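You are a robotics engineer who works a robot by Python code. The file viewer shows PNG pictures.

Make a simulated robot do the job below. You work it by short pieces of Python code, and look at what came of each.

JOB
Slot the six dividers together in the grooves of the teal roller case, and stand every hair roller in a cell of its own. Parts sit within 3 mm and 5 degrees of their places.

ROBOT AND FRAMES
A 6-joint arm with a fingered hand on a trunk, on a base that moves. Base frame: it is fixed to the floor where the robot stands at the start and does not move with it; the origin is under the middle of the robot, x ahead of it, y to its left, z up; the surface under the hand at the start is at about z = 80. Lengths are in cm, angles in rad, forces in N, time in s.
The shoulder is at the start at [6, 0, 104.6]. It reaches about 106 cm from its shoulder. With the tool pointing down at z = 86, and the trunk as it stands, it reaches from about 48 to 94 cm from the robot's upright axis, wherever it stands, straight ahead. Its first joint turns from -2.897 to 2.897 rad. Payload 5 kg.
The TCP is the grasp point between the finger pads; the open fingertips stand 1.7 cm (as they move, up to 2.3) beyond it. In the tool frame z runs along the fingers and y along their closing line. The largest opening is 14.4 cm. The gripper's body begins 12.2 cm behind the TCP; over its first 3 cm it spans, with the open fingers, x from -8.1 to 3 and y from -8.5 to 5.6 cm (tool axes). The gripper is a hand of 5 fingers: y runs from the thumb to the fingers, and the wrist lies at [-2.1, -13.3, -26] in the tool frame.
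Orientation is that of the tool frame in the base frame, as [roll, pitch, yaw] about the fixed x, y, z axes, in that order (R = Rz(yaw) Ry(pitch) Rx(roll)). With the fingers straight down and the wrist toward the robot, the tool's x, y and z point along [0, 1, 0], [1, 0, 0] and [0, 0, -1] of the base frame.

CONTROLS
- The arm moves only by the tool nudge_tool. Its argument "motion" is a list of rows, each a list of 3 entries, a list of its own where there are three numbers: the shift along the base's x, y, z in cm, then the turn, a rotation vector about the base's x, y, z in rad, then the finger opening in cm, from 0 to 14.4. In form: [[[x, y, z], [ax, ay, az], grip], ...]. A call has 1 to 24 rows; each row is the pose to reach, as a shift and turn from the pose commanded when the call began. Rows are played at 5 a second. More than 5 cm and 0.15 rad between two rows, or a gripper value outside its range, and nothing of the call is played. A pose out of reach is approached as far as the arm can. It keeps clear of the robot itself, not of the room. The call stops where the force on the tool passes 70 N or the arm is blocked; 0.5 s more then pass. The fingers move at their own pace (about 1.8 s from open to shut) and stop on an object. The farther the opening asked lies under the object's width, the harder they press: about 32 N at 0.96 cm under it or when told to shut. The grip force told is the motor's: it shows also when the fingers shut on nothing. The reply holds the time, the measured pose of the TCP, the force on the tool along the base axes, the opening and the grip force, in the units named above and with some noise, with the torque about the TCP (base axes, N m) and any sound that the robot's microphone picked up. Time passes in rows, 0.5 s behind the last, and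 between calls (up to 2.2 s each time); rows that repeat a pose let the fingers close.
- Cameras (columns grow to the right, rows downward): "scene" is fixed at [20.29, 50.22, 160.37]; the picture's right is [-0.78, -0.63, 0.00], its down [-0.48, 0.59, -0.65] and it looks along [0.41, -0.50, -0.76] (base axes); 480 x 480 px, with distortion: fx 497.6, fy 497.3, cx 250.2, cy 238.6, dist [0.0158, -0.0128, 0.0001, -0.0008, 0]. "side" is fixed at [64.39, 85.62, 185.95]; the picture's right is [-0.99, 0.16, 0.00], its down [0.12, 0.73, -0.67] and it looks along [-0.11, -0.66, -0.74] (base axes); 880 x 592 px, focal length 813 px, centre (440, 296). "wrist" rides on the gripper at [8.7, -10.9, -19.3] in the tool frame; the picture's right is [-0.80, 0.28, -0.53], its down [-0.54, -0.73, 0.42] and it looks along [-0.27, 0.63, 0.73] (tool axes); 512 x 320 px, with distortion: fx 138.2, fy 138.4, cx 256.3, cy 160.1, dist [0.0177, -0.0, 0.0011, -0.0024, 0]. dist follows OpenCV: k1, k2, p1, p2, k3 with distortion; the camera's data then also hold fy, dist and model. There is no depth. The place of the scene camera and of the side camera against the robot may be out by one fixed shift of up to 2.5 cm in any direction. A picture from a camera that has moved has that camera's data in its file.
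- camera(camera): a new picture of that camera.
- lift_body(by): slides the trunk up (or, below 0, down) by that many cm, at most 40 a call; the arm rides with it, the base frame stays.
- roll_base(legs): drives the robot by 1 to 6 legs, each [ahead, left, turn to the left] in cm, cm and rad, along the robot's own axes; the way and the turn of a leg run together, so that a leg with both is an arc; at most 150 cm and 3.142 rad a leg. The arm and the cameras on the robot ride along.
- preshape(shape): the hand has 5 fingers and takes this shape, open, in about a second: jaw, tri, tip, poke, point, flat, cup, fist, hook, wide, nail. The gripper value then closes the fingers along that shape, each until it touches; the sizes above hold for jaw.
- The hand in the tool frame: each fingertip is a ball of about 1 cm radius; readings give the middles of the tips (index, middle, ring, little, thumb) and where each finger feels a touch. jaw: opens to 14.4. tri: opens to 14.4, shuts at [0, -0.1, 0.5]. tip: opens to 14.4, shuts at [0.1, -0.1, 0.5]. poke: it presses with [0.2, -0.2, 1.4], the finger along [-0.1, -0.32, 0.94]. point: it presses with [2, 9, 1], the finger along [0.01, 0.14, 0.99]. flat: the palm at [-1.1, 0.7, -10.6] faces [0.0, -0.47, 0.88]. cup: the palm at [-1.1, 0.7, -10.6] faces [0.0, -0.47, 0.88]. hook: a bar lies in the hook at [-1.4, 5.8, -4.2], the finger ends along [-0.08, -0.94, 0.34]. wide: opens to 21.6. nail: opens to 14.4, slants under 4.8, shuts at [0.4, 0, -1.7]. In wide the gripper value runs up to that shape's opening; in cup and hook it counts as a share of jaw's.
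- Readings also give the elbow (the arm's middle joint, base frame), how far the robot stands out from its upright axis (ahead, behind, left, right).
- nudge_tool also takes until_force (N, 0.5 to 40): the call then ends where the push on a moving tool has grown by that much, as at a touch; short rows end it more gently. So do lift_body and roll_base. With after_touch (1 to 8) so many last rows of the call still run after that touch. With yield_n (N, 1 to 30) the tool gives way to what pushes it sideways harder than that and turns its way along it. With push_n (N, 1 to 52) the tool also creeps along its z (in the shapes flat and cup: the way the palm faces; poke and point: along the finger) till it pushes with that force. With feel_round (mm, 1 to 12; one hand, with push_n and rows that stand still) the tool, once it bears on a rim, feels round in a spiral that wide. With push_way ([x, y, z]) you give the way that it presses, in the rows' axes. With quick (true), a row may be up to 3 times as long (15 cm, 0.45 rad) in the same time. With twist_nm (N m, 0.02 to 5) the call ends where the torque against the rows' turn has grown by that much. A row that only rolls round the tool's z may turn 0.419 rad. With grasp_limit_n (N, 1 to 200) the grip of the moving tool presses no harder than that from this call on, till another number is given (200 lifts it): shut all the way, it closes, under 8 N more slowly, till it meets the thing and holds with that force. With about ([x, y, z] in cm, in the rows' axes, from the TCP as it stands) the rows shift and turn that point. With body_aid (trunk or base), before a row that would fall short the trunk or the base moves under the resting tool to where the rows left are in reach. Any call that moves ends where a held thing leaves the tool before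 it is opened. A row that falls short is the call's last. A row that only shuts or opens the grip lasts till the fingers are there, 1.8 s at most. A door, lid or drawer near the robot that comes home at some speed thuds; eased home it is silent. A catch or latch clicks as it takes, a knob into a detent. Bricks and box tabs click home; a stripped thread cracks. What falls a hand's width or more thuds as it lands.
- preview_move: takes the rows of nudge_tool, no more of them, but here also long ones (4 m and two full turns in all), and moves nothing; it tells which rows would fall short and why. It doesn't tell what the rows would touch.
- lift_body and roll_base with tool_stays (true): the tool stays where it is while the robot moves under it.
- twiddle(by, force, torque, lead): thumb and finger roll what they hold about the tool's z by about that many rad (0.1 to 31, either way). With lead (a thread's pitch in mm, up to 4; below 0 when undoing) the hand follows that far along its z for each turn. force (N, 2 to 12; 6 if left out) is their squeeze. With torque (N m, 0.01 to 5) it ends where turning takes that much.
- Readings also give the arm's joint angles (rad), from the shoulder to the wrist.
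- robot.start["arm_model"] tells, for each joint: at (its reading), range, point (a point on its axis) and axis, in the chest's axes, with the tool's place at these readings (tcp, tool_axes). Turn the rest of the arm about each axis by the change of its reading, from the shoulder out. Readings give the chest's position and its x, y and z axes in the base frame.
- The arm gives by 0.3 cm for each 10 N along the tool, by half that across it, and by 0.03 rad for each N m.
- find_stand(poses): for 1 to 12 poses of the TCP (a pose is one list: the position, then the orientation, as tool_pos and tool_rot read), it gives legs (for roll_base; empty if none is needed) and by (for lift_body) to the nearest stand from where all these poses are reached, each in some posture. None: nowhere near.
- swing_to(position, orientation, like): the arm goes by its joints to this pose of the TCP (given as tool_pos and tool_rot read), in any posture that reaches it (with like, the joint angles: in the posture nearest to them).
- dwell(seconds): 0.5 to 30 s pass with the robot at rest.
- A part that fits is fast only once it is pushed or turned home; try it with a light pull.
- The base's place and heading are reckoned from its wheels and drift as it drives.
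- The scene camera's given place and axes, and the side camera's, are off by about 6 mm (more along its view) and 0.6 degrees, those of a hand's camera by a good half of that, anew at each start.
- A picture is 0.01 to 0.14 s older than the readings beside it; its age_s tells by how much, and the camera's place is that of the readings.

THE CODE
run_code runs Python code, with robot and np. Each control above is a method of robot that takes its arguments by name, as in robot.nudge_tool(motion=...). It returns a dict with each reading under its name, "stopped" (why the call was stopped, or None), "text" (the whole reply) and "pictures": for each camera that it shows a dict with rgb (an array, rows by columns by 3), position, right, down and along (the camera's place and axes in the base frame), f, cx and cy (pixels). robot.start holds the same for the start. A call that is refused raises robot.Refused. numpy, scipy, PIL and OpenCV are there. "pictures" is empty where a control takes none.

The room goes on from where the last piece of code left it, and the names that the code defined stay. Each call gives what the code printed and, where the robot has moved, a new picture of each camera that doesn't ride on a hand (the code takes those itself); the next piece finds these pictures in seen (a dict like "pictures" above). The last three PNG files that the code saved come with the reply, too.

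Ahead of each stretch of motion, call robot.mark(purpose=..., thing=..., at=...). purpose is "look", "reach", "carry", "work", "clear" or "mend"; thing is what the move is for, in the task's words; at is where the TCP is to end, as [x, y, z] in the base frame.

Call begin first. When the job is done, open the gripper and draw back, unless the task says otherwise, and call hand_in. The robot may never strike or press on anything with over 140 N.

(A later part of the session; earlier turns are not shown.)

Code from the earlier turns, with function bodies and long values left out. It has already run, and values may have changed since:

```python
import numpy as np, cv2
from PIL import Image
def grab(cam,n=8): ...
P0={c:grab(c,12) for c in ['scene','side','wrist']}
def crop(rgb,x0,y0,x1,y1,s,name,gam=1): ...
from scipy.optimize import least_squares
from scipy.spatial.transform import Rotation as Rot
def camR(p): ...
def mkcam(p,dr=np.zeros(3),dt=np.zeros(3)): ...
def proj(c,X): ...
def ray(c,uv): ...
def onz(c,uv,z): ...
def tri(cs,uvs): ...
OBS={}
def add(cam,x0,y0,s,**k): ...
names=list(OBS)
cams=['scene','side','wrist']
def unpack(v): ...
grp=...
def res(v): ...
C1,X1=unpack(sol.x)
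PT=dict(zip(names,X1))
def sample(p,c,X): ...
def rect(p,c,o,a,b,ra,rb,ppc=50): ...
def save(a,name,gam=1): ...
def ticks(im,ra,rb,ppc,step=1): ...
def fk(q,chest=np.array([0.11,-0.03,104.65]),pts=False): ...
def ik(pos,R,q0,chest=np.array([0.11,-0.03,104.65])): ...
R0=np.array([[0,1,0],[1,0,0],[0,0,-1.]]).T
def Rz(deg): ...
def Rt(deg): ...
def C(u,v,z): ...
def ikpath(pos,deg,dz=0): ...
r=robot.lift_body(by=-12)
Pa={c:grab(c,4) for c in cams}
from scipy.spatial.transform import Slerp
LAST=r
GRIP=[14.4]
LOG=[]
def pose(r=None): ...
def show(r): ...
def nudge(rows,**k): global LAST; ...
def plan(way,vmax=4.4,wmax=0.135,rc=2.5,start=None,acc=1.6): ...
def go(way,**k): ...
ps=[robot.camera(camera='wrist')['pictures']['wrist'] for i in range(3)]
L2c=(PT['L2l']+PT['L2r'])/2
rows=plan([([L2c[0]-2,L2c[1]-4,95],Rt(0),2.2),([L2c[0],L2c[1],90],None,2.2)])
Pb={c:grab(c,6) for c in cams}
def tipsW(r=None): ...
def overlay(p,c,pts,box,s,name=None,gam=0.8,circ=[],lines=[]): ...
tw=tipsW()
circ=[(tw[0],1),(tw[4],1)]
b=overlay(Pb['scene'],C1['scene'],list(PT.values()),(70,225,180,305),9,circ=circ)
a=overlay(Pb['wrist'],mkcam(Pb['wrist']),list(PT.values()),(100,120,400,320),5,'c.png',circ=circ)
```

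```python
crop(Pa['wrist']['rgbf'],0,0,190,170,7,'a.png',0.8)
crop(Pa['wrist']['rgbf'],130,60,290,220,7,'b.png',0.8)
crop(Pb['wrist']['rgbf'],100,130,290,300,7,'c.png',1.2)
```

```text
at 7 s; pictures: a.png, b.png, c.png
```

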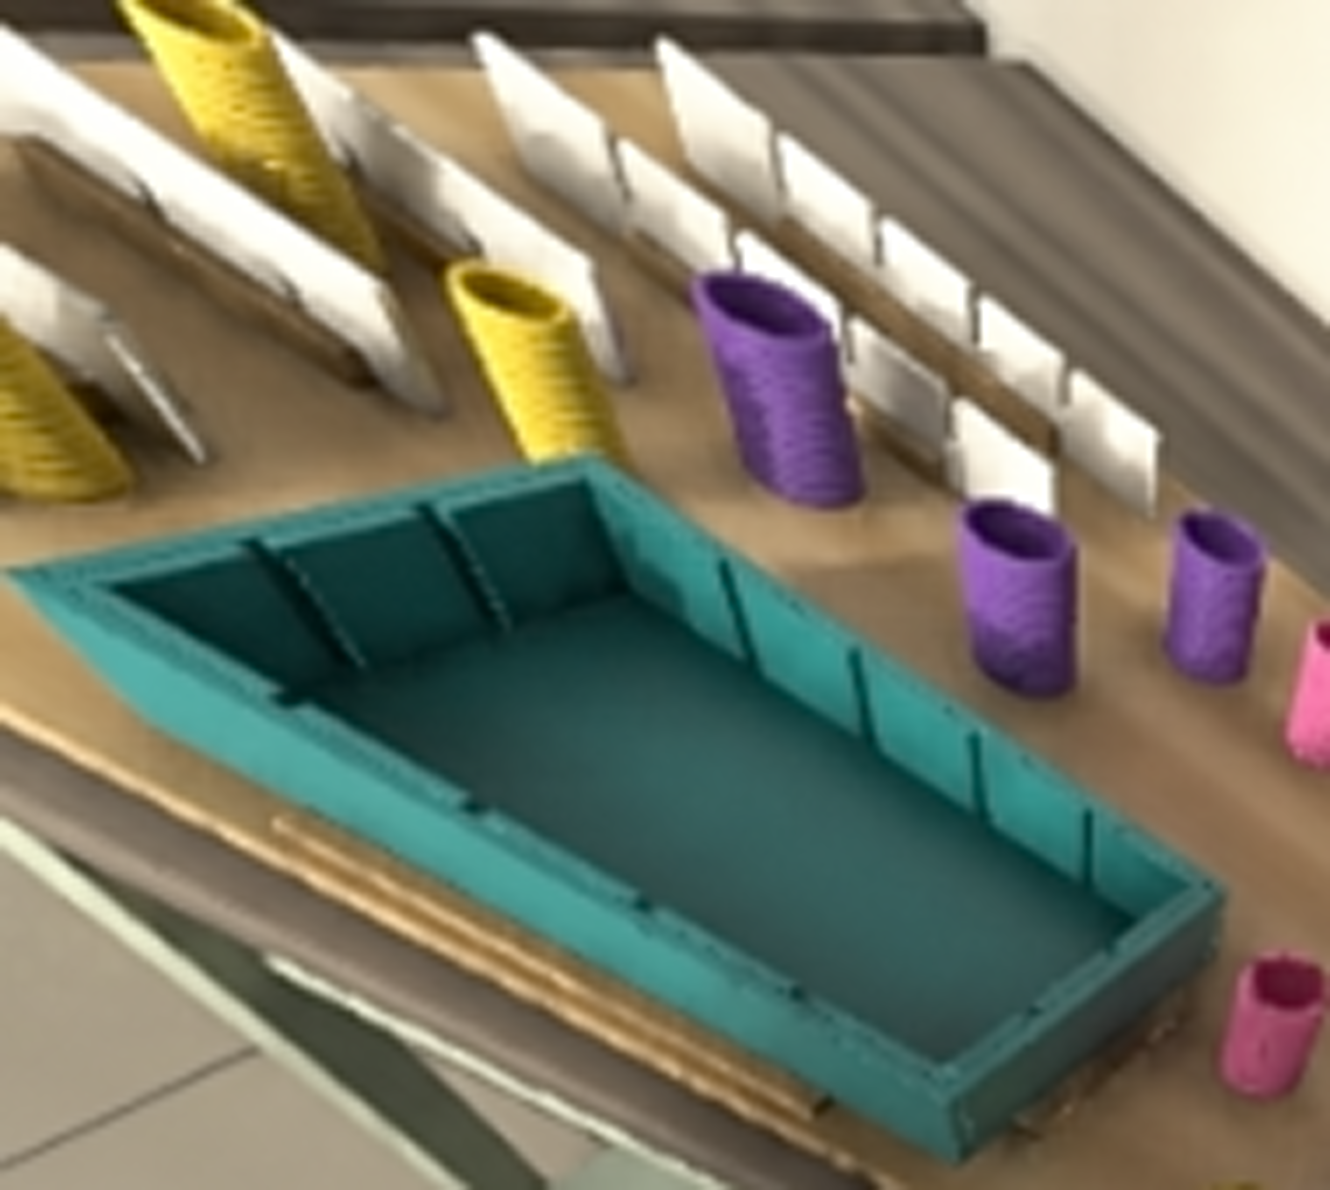

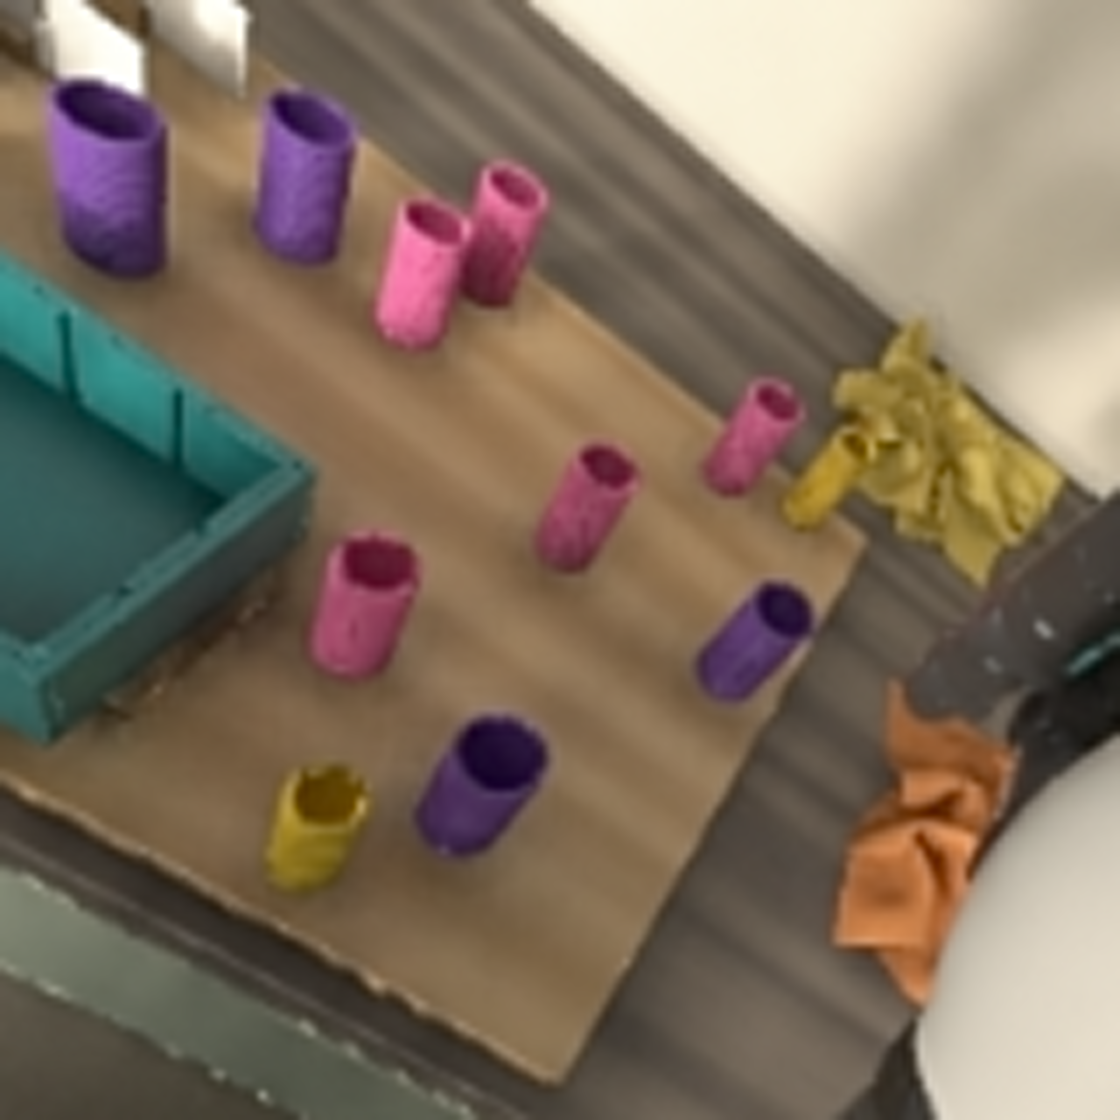

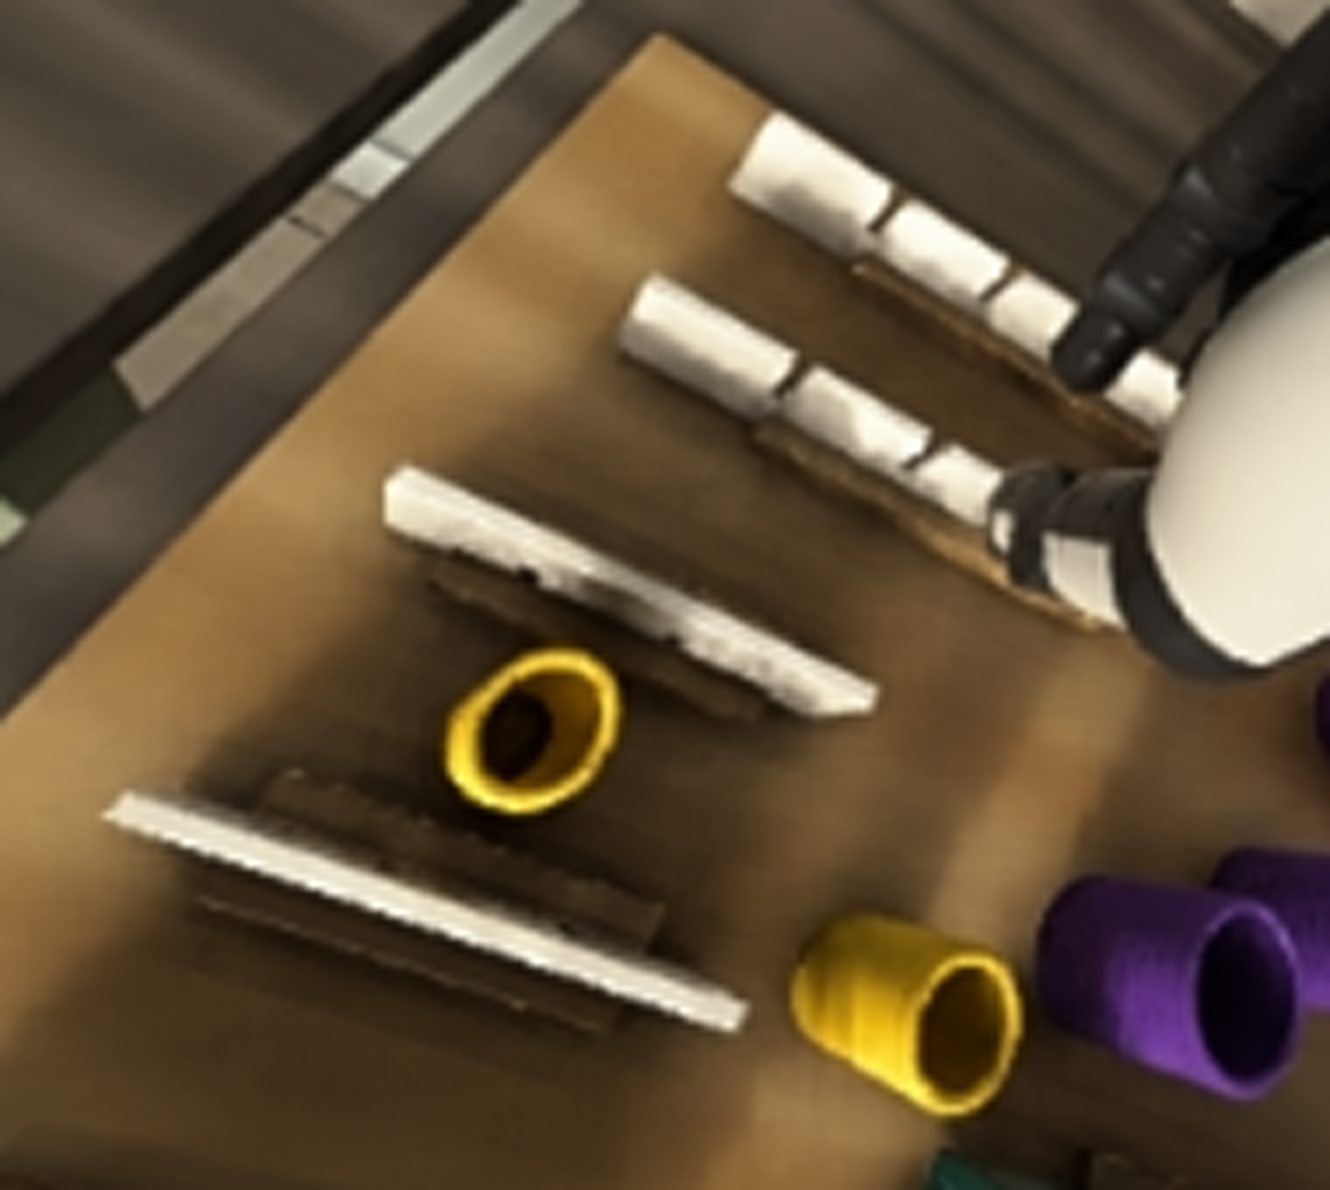

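```python
add('wa',0,0,7,FL=(592,452),NL=(8,572),FR=(1226,890),NR=(950,1105),n4=(289,697),n3=(475,806),n2=(643,904),n1=(797,991),f4=(724,560),f3=(855,650),f2=(974,733),f1=(1088,810),lf=(426,506),ln=(256,541),rf=(1112,950),rn=(1034,1010),Y3=(507,291),V5=(762,306),V4=(1017,530),V3=(1221,537),L1l=(662,37),L2l=(480,35),L1r=(1159,433),S4r=(587,260),S3r=(381,284))
add('wa',130,60,7,P5=(436,222),P4=(514,186),P1=(776,402),Y1=(856,441),P2=(607,466),V1=(785,609),P3=(379,563),V2=(502,753),Y2=(331,794),BNR=(556,1083))
add('wb',100,130,7,BFL=(659,33),L1l=(774,115),L1b=(729,184),L2l=(651,278),L2b=(617,340),S4l=(398,473),S4b=(386,522),S4r=(875,698),S3l=(113,806),S3r=(741,1019),Y5=(533,731),Y3=(968,1033),V5n=(1247,996))
add('wb',100,120,5,V4=(1015,728),V3=(1080,565),P4=(1172,508),P5=(1172,626),P2=(1368,880),FL=(745,922),FLb=(672,875))
add('side',230,210,3,V5n=(386,563)); add('scene',30,170,6,V5n=(897,563))
VIEW={'wrist':P0['wrist'],'wa':Pa['wrist'],'wb':Pb['wrist']}
KNOWN=[('side',tw[0],np.array([240+372/9,400+487/9])),('side',tw[4],np.array([240+664/9,400+455/9])),('scene',tw[0],np.array([70+252/9,225+(1015-720)/9])),('wb',tw[0],np.array([100+1084/7,130+358/7]))]
def wcam(p,he,j=np.zeros(6)):
    c=mkcam(p); c['t']=c['t']+c['R']@he[3:]+j[3:]; c['R']=Rot.from_rotvec(j[:3]).as_matrix()@c['R']@Rot.from_rotvec(he[:3]).as_matrix(); return c
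def ba(init):
    global names
    names=list(OBS); vn=list(VIEW); nv=len(vn); o=21+6*nv
    def unpack(v):
        sh=v[18:21]
        Cc={c:mkcam(P0[c],v[6*i:6*i+3],v[6*i+3:6*i+6]+sh) for i,c in enumerate(['scene','side'])}
        for i,n in enumerate(vn): Cc[n]=wcam(VIEW[n],v[12:18],v[21+6*i:27+6*i])
        return Cc,v[o:].reshape(-1,3)
    byc={}
    for i,n in enumerate(names):
        for c,uv in OBS[n].items(): byc.setdefault(c,[]).append((i,uv))
    byc={c:(np.array([a for a,b in l]),np.array([b for a,b in l])) for c,l in byc.items()}
    gi=[[names.index(n) for n in g] for g in grp]
    def res(v):
        Cc,X=unpack(v); r=[]
        for c,(ii,uv) in byc.items(): r.append(((proj(Cc[c],X[ii])-uv)/0.35).ravel())
        for c,x,uv in KNOWN: r.append((proj(Cc[c],x)-uv)/0.6)
        for i in range(3):
            k=1 if i<2 else .55
            r+=[v[6*i:6*i+3]/(0.007*k),v[6*i+3:6*i+6]/(0.45*k)]
        r.append(v[18:21]/1.2)
        for i in range(nv): r+=[v[21+6*i:24+6*i]/0.001,v[24+6*i:27+6*i]/0.04]
        for g in gi: r.append((X[g,2]-X[g,2].mean())/0.04)
        return np.concatenate(r)
    X0=np.array([init[n] if n in init else tri([C1[c] for c in OBS[n] if c in C1],[uv for c,uv in OBS[n].items() if c in C1]) for n in names])
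    s=least_squares(res,np.r_[np.zeros(o),X0.ravel()],loss='soft_l1',x_scale='jac')
    Cc,X=unpack(s.x); print('cost',s.cost,len(s.fun)); print((s.x[:18].reshape(-1,6)*([57.3]*3+[1]*3)),s.x[18:21]); print(s.x[21:o].reshape(-1,6)*([57.3]*3+[1]*3))
    for c,(ii,uv) in byc.items(): print(c,'rms',np.sqrt(((proj(Cc[c],X[ii])-uv)**2).mean()))
    for c,x,uv in KNOWN: print('known',c,proj(Cc[c],x)-uv)
    return Cc,dict(zip(names,X)),s.x[12:18]
grp[4].append('V5n')
C2,PT2,HE=ba(PT)
for n in PT2: print(n,PT2[n],PT2[n]-PT.get(n,PT2[n]))
```

```text
cost 90.52458363121568 478
[[-0.03  0.46  0.31  0.1   0.24 -0.26]
 [-0.    0.53  0.06 -0.1  -0.4   0.14]
 [ 0.16  0.05 -0.57  0.08 -0.15  0.16]] [-0.01 -0.77 -0.77]
[[ 0.    0.02 -0.04  0.   -0.   -0.01]
 [ 0.   -0.    0.02 -0.01 -0.    0.  ]
 [-0.01 -0.02  0.03  0.02  0.    0.01]]
side rms 0.23042387268012776
scene rms 0.32711094758968084
wrist rms 0.2192692813749814
wa rms 0.2499207728155257
wb rms 0.2242088215900734
known side [-0.42  0.52]
known side [0.32 0.17]
known scene [ 0.25 -0.41]
known wb [0.49 0.1 ]
FR [58.92 -3.25 86.49] [ 0.03 -0.35 -0.06]
NR [46.95 -2.81 86.47] [ 0.1  -0.47 -0.09]
FL [59.93 18.41 86.44] [-0.1  -0.44 -0.1 ]
NL [47.88 18.84 86.5 ] [-0.01 -0.51 -0.06]
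FLb [59.87 18.5  81.77] [-0.11 -0.46 -0.02]
NLb [47.84 18.92 81.56] [-0.04 -0.51 -0.05]
n1 [47.78  1.97 86.5 ] [ 0.06 -0.37 -0.04]
n2 [47.95  6.01 86.49] [ 0.01 -0.39 -0.03]
n3 [48.11 10.08 86.5 ] [ 0.02 -0.43 -0.05]
n4 [48.33 14.18 86.49] [ 0.02 -0.45 -0.04]
f1 [58.5   1.55 86.53] [ 0.   -0.27 -0.04]
f2 [58.66  5.61 86.53] [-0.02 -0.28 -0.04]
f3 [58.86  9.7  86.53] [-0.05 -0.32 -0.04]
f4 [59.03 13.79 86.54] [-0.06 -0.34 -0.04]
lf [55.14 17.94 86.51] [-0.07 -0.43 -0.05]
ln [51.57 18.13 86.51] [-0.03 -0.47 -0.05]
rf [54.24 -2.45 86.5 ] [ 0.02 -0.31 -0.06]
rn [50.73 -2.3  86.5 ] [ 0.11 -0.41 -0.06]
Y1 [ 78.33 -20.58  88.13] [-0.02 -0.03 -0.1 ]
P1 [ 77.05 -15.85  88.1 ] [ 0.01 -0.24 -0.27]
V1 [ 65.31 -21.38  88.14] [ 0.1  -0.27 -0.2 ]
P2 [ 66.29 -11.48  88.11] [ 0.07 -0.34 -0.26]
V2 [ 51.89 -14.93  88.15] [ 0.13 -0.39 -0.2 ]
Y2 [ 47.58 -11.4   88.12] [ 0.17 -0.34 -0.09]
P3 [55.83 -7.58 88.11] [ 0.08 -0.48 -0.27]
P4 [77.76 -0.21 88.11] [-0.1  -0.27 -0.26]
P5 [72.38  0.56 88.1 ] [-0.06 -0.34 -0.27]
V3 [72.89  6.67 88.15] [-0.13 -0.31 -0.19]
V4 [66.36 10.12 88.14] [-0.08 -0.34 -0.19]
V5 [68.21 20.16 88.15] [-0.16 -0.37 -0.19]
Y4 [52.87 26.27 88.12] [-0.09 -0.52 -0.1 ]
Y5 [64.33 31.61 88.12] [-0.2  -0.46 -0.11]
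Y3 [62.25 22.06 88.13] [-0.14 -0.43 -0.1 ]
S2r [55.59 25.75 85.72] [-0.1  -0.52 -0.14]
S2l [56.11 36.72 85.73] [-0.16 -0.58 -0.14]
S1r [49.81 25.98 85.73] [-0.07 -0.57 -0.14]
S1l [50.34 36.94 85.72] [-0.12 -0.61 -0.14]
S2b [55.98 36.62 81.38] [-0.18 -0.56 -0.04]
S1b [50.19 36.84 81.25] [-0.15 -0.6  -0.03]
BNL [47.38 39.91 81.13] [-0.15 -0.64 -0.04]
BNR [ 44.65 -23.61  81.12] [ 0.19 -0.31 -0.04]
BFL [83.06 38.36 81.12] [-0.41 -0.39 -0.04]
L1r [78.6  13.44 85.72] [-0.18 -0.33 -0.14]
L1l [79.5 34.  85.7] [-0.31 -0.43 -0.16]
L2r [72.61 13.73 85.73] [-0.15 -0.34 -0.14]
L2l [73.54 34.29 85.69] [-0.27 -0.47 -0.15]
L1b [79.37 34.01 81.32] [-0.36 -0.37 -0.03]
L2b [73.46 34.21 81.32] [-0.31 -0.41 -0.03]
S4r [67.14 25.26 85.76] [-0.19 -0.43 -0.12]
S4l [67.6  36.15 85.72] [-0.22 -0.53 -0.15]
S3r [61.39 25.47 85.72] [-0.1  -0.49 -0.15]
S3l [61.84 36.45 85.72] [-0.19 -0.57 -0.15]
S4b [67.43 36.14 81.42] [-0.3  -0.45 -0.01]
S3b [61.81 36.33 81.09] [-0.23 -0.53 -0.06]
V5n [64.21 15.58 88.13] [0. 0. 0.]
at 7 s; pictures: none, as the robot has not moved
```

```python
PT=PT2; CS=C2['side']; CC=C2['scene']
# case frame by rigid fit to the grooves
gm={'n1':(-5.38,-6.12),'n2':(-5.38,-2.04),'n3':(-5.38,2.04),'n4':(-5.38,6.12),'f1':(5.38,-6.12),'f2':(5.38,-2.04),'f3':(5.38,2.04),'f4':(5.38,6.12),'FR':(6,-10.83),'NR':(-6,-10.83),'FL':(6,10.83),'NL':(-6,10.83)}
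A=np.array(list(gm.values()));B=np.array([PT[k][:2] for k in gm]);Bm=B.mean(0)
th=np.arctan2((A[:,0]*(B-Bm)[:,1]-A[:,1]*(B-Bm)[:,0]).sum(),(A*(B-Bm)).sum()); YAW=np.degrees(th)
cc=np.r_[Bm,86.5]; eu=np.array([np.cos(th),np.sin(th),0]); ev=np.array([-np.sin(th),np.cos(th),0]); print(cc,YAW)
def UV(p): return np.array([(p-cc)@eu,(p-cc)@ev,p[2]])
for k in grp[0]+['L1l','L1r','L2l','L2r']+[f'S{i}{e}' for i in range(1,5) for e in 'rl']: print(k,UV(PT[k]))
def Rt(deg,tilt=4): return Rz(YAW+deg)@Rot.from_euler('y',-tilt,degrees=True).as_matrix()@R0
PIN=np.array([0.05,-0.1,0.5])
def tcp(p,R): return np.array(p)-R@PIN
L2c=(PT['L2l']+PT['L2r'])/2
g=tcp([L2c[0],L2c[1],84.9],Rt(0)); print(g)
robot.mark(purpose='reach',thing='long divider',at=g.tolist())
go([(g+[0,0,2],Rt(0),1.8),(g,None,1.8)],vmax=2,acc=1)
Pc={c:grab(c,4) for c in cams}
tw=tipsW(); print(tw[[0,4]],L2c); circ=[(tw[0],1),(tw[4],1)]
overlay(Pc['side'],CS,list(PT.values()),(240,400,360,520),8,'a.png',circ=circ)
_=overlay(Pc['wrist'],wcam(Pc['wrist'],HE),list(PT.values()),(130,120,330,280),6,'b.png',circ=circ)
```

```text
[53.41  7.84 86.5 ] -2.3831991532817507
FR [  5.97 -10.85  86.49]
NR [ -6.01 -10.91  86.47]
FL [ 6.07 10.83 86.44]
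NL [-5.98 10.76 86.5 ]
n1 [-5.38 -6.1  86.5 ]
n2 [-5.38 -2.05 86.49]
n3 [-5.39  2.02 86.5 ]
n4 [-5.34  6.12 86.49]
f1 [ 5.35 -6.07 86.53]
f2 [ 5.34 -2.01 86.53]
f3 [ 5.37  2.09 86.53]
f4 [ 5.37  6.18 86.54]
lf [ 1.31 10.17 86.51]
ln [-2.26 10.2  86.51]
rf [  1.25 -10.25  86.5 ]
rn [ -2.25 -10.25  86.5 ]
L1l [24.98 27.22 85.7 ]
L1r [24.93  6.64 85.72]
L2l [19.02 27.26 85.69]
L2r [18.94  6.68 85.73]
S1r [-4.35 17.98 85.73]
S1l [-4.27 28.94 85.72]
S2r [ 1.43 17.98 85.72]
S2l [ 1.5  28.97 85.73]
S3r [ 7.25 17.95 85.72]
S3l [ 7.23 28.94 85.72]
S4r [12.99 17.98 85.76]
S4l [13.   28.88 85.72]
[73.14 23.96 85.41]
t 8.6 pos [73.11, 23.82, 85.7] rot [3.065, 0.001, 1.532] F [-0.5, 0.8, -0.4] T [0.03, 0.02, 0.0] open 1.86 grip 0.0 stop None
   idx [0.05, 1.76, 0.54] thumb [0.01, -2.03, 0.47] q [-0.407, 0.393, 0.0, 1.6, -0.737, 0.639, 0.682] chest z 92.56
   > joints allow a turn about the tool's z of: [1.571, -0.175]
[[74.91 23.8  85.3 ]
 [71.12 23.91 85.08]] [73.08 24.01 85.71]
at 9 s; pictures: scene, side, a.png, b.png
```

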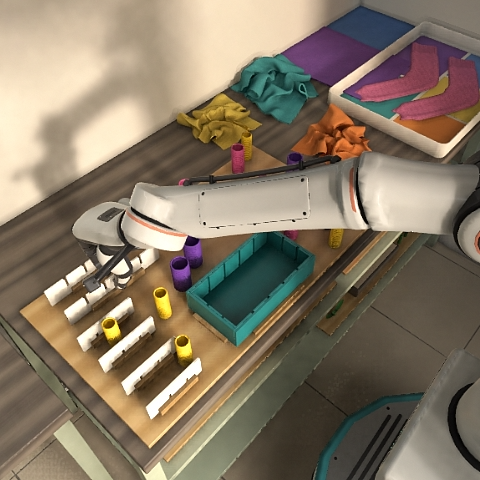

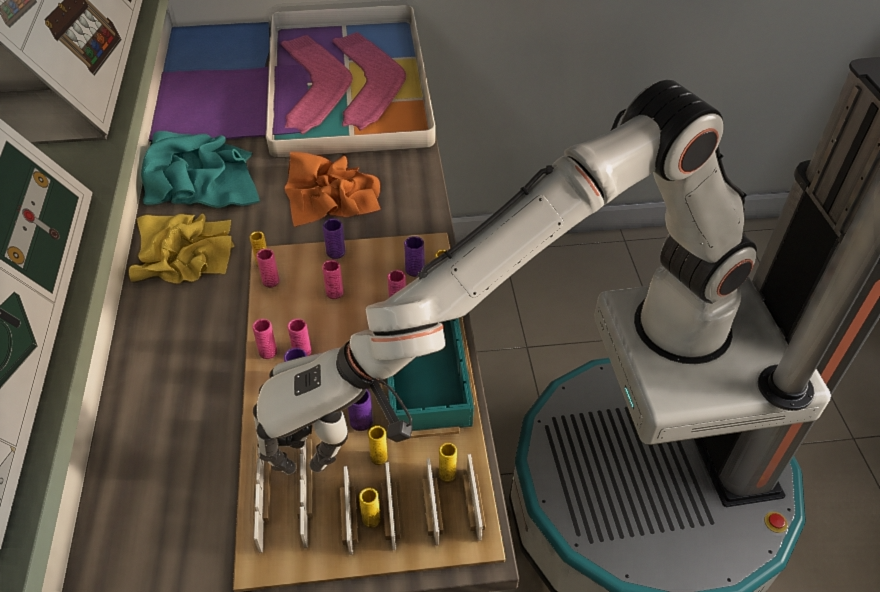

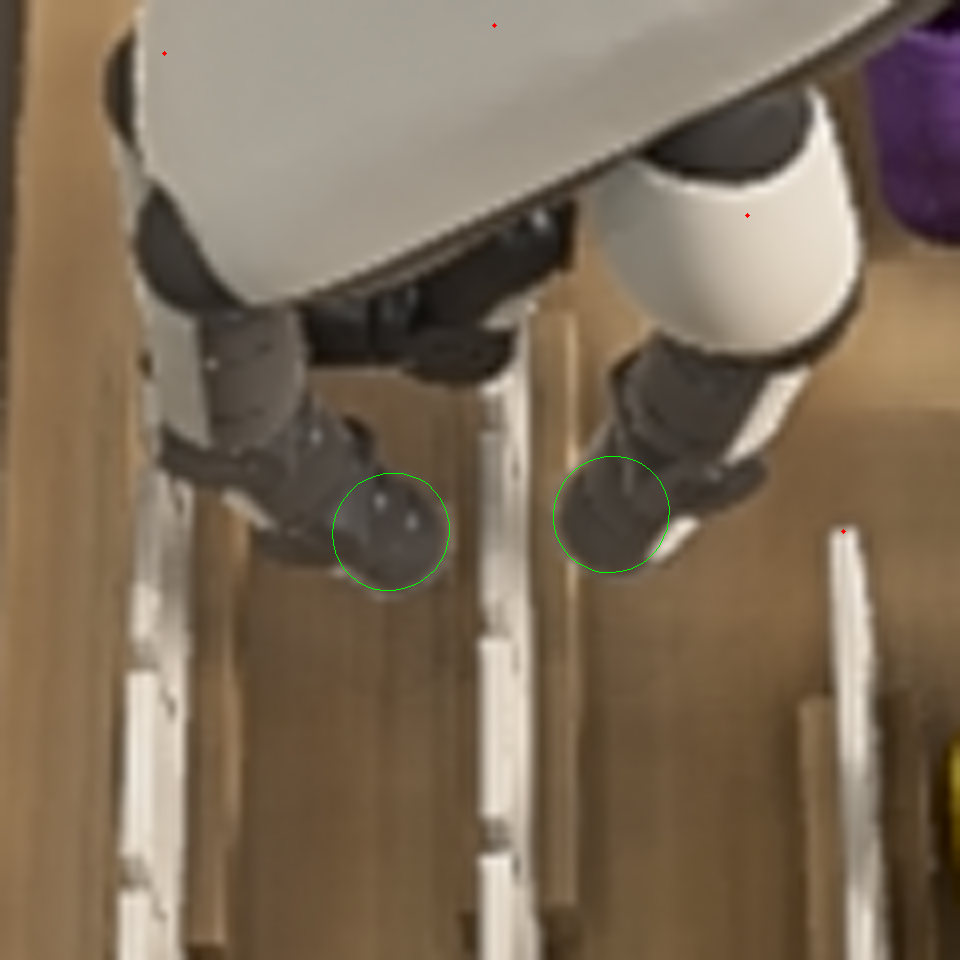

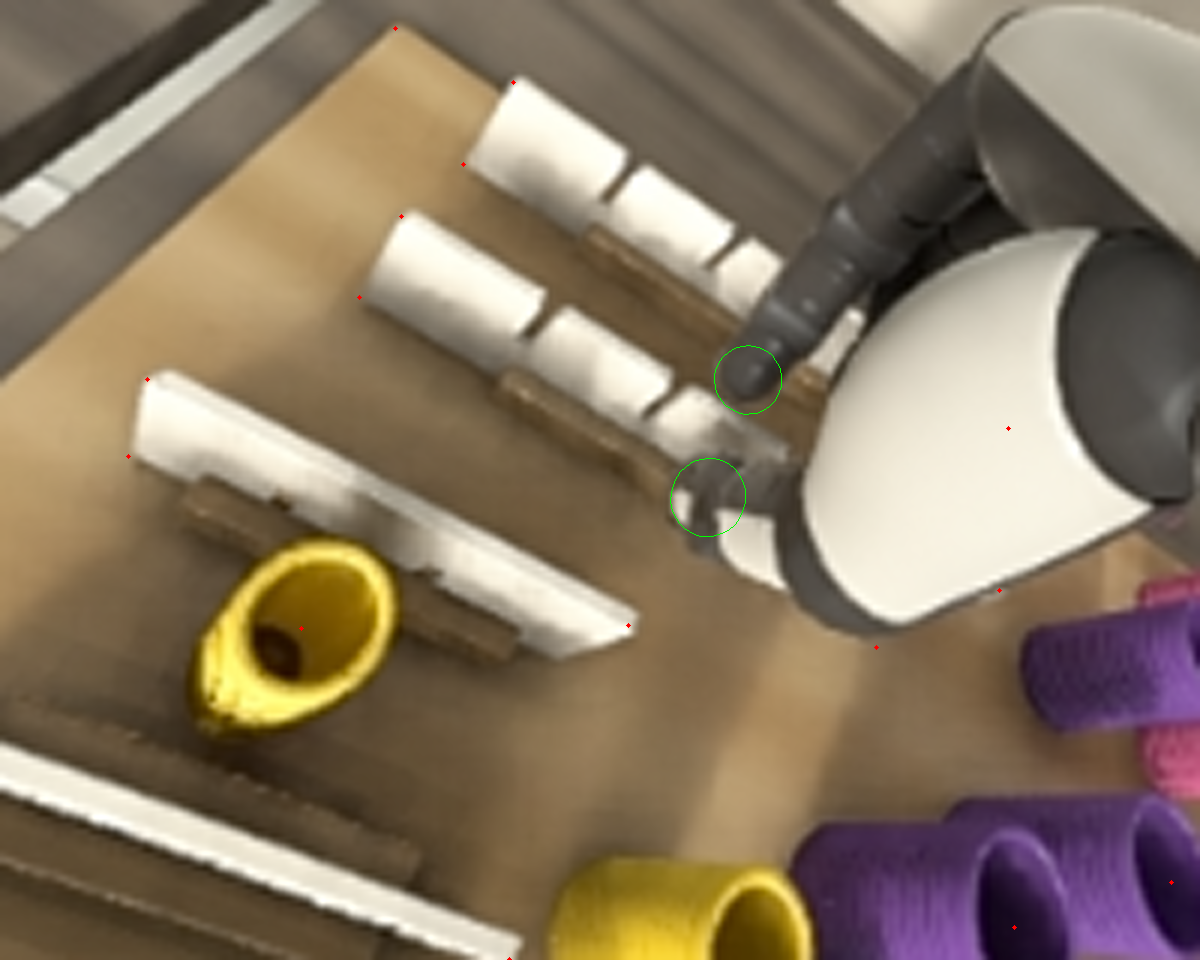

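```python
R=Rt(0,2); g=tcp([L2c[0],L2c[1],84.85],R); p,Rc=pose(); d=g-p; w=Rot.from_matrix(R@Rc.T).as_rotvec(); print(d,w)
robot.mark(purpose='reach',thing='long divider',at=g.tolist())
nudge([[d,w,1.8],[d,w,0]],grasp_limit_n=20)
Pd={c:grab(c,4) for c in cams}
tw=tipsW(); print(tw[[0,4]],L2c); circ=[(tw[0],1),(tw[4],1)]
overlay(Pd['side'],CS,list(PT.values()),(240,395,380,555),7,'a.png',circ=circ)
_=overlay(Pd['wrist'],wcam(Pd['wrist'],HE),list(PT.values()),(130,120,330,280),6,'b.png',circ=circ)
```

```text
[ 0.05  0.13 -0.35] [ 0.    0.04 -0.  ]
t 10.7 pos [73.15, 24.01, 85.21] rot [3.106, 0.001, 1.531] F [0.1, 0.3, -0.6] T [0.02, 0.02, -0.02] open 0.05 grip 19.9 stop None
   idx [0.2, 0.99, 0.48] thumb [-0.01, -0.92, 0.39] q [-0.401, 0.421, 0.0, 1.553, -0.679, 0.689, 0.599] chest z 92.56
   > touch: [[0.21, 0.3, 0.46], -, -, -, [0.06, -0.17, 0.4]]
   > joints allow a turn about the tool's z of: [1.396, -0.349]
[[74.16 24.17 84.77]
 [72.24 24.04 84.79]] [73.08 24.01 85.71]
at 11 s; pictures: scene, side, a.png, b.png
```

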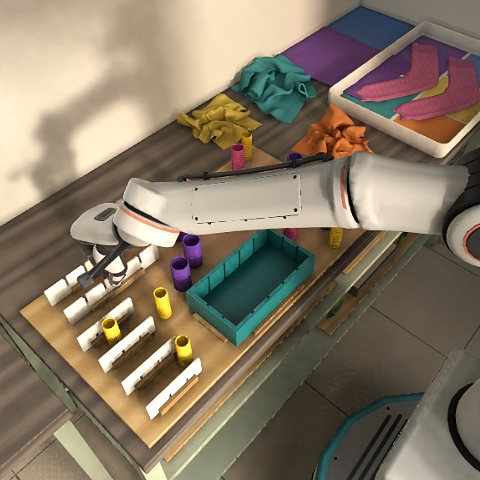

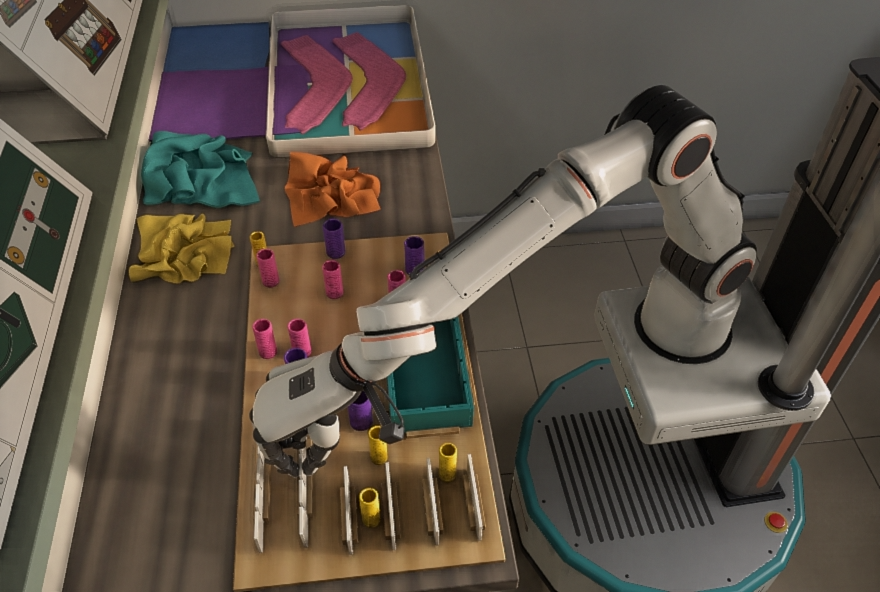

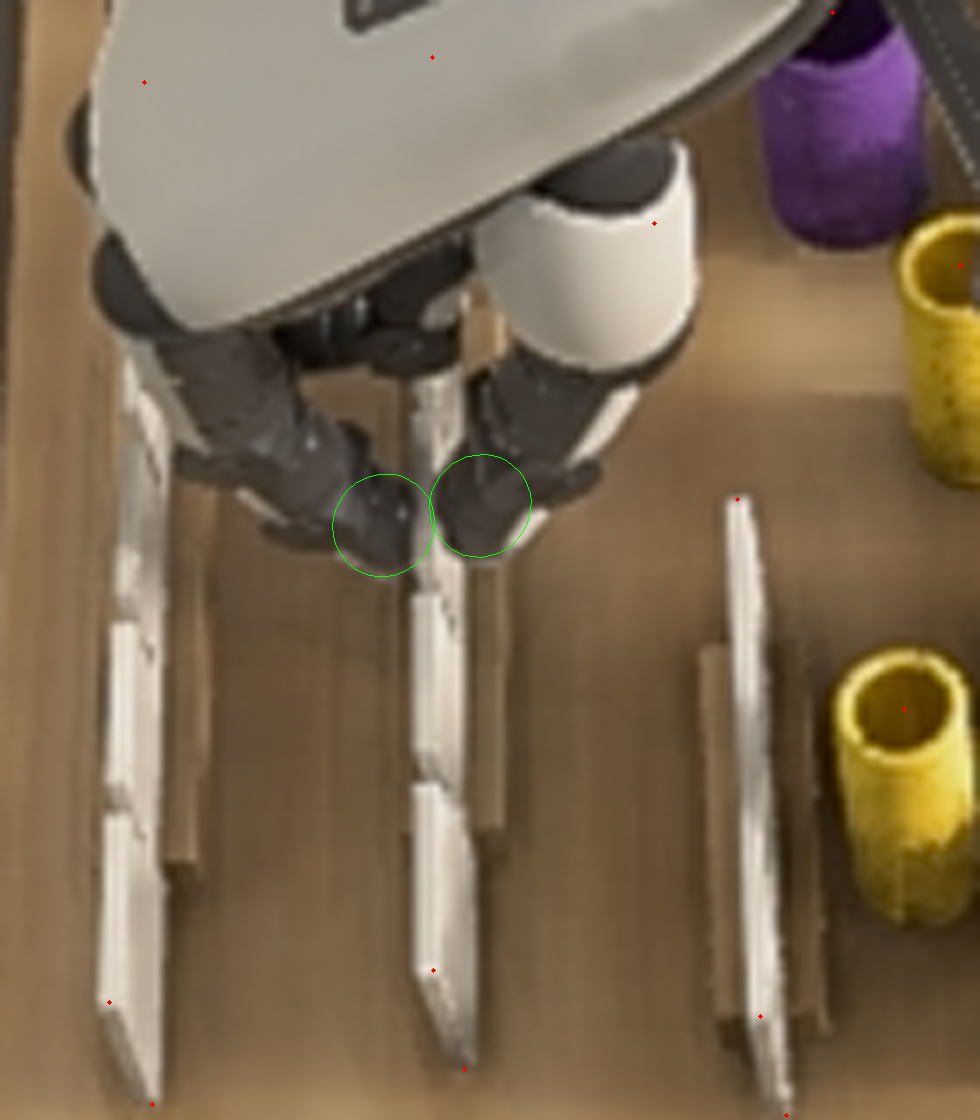

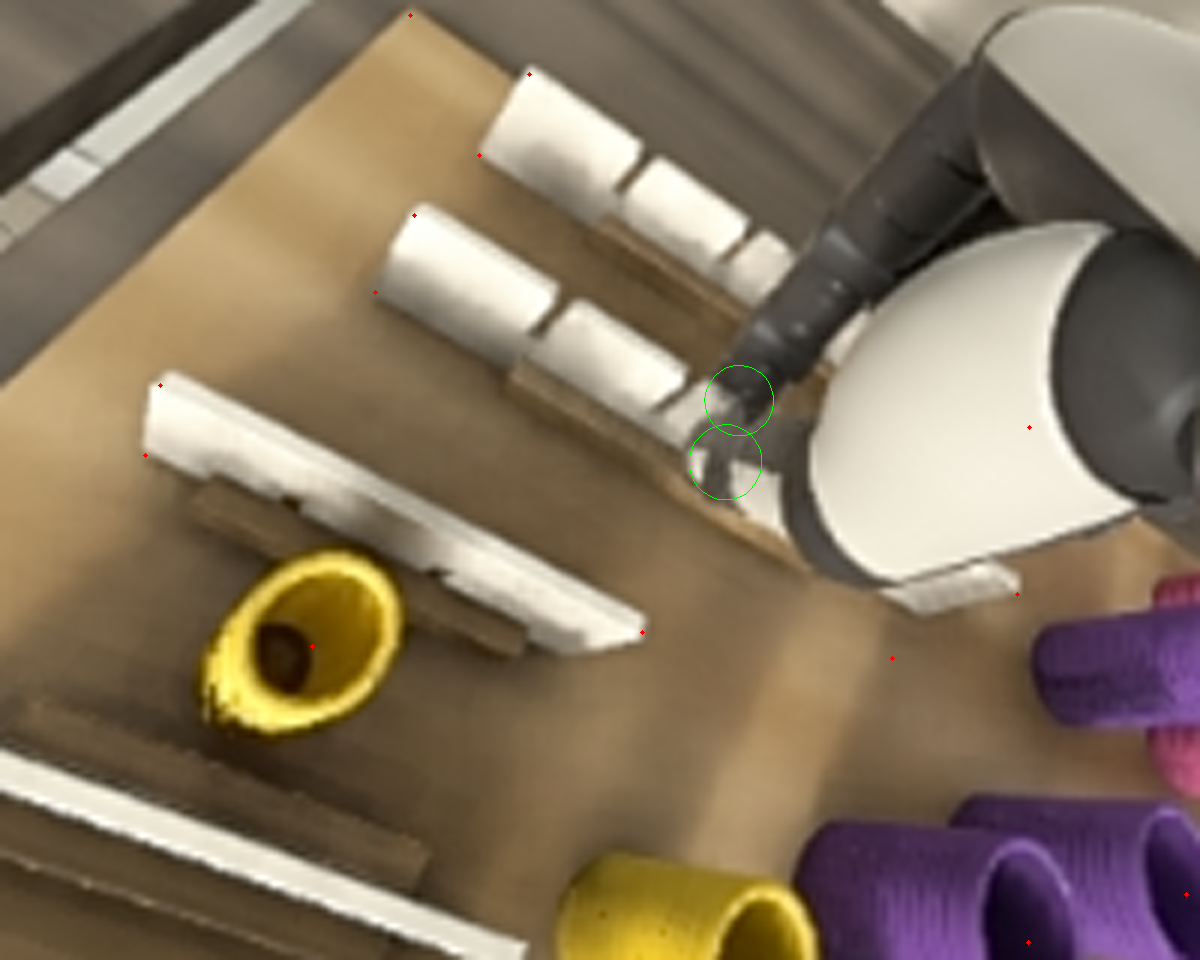

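```python
p,R=pose(); GRASP=(p.copy(),R.copy())
t=C(-2.26,0,91.7)
robot.mark(purpose='carry',thing='long divider',at=t.tolist())
go([(p+[0,0,9.3],None,0),(np.r_[t[:2]+[2,1.5],94.5],None,0),(t,None,0)],vmax=4,acc=1.2,rc=1.5)
Pe={c:grab(c,6) for c in cams}
overlay(Pe['side'],CS,list(PT.values()),(370,270,500,440),7,'a.png')
overlay(Pe['scene'],CC,list(PT.values()),(175,205,335,355),7,'b.png')
_=overlay(Pe['wrist'],wcam(Pe['wrist'],HE),list(PT.values()),(130,120,350,280),6,'c.png')
```

```text
t 14.2 pos [51.18, 8.18, 91.66] rot [3.106, 0.001, 1.531] F [0.5, -0.3, -0.6] T [-0.01, 0.03, 0.03] open 0.08 grip 19.5 stop None
   idx [0.2, 0.99, 0.48] thumb [-0.01, -0.92, 0.39] q [-0.208, -0.351, 0.0, 2.262, -0.457, 0.677, 0.257] chest z 92.53
   > touch: [[0.17, 0.26, 0.48], -, -, -, [-0.02, -0.08, 0.5]]
   > joints allow a turn about the tool's z of: [3.665, 0.0]
at 14 s; pictures: scene, side, a.png, b.png, c.png
```

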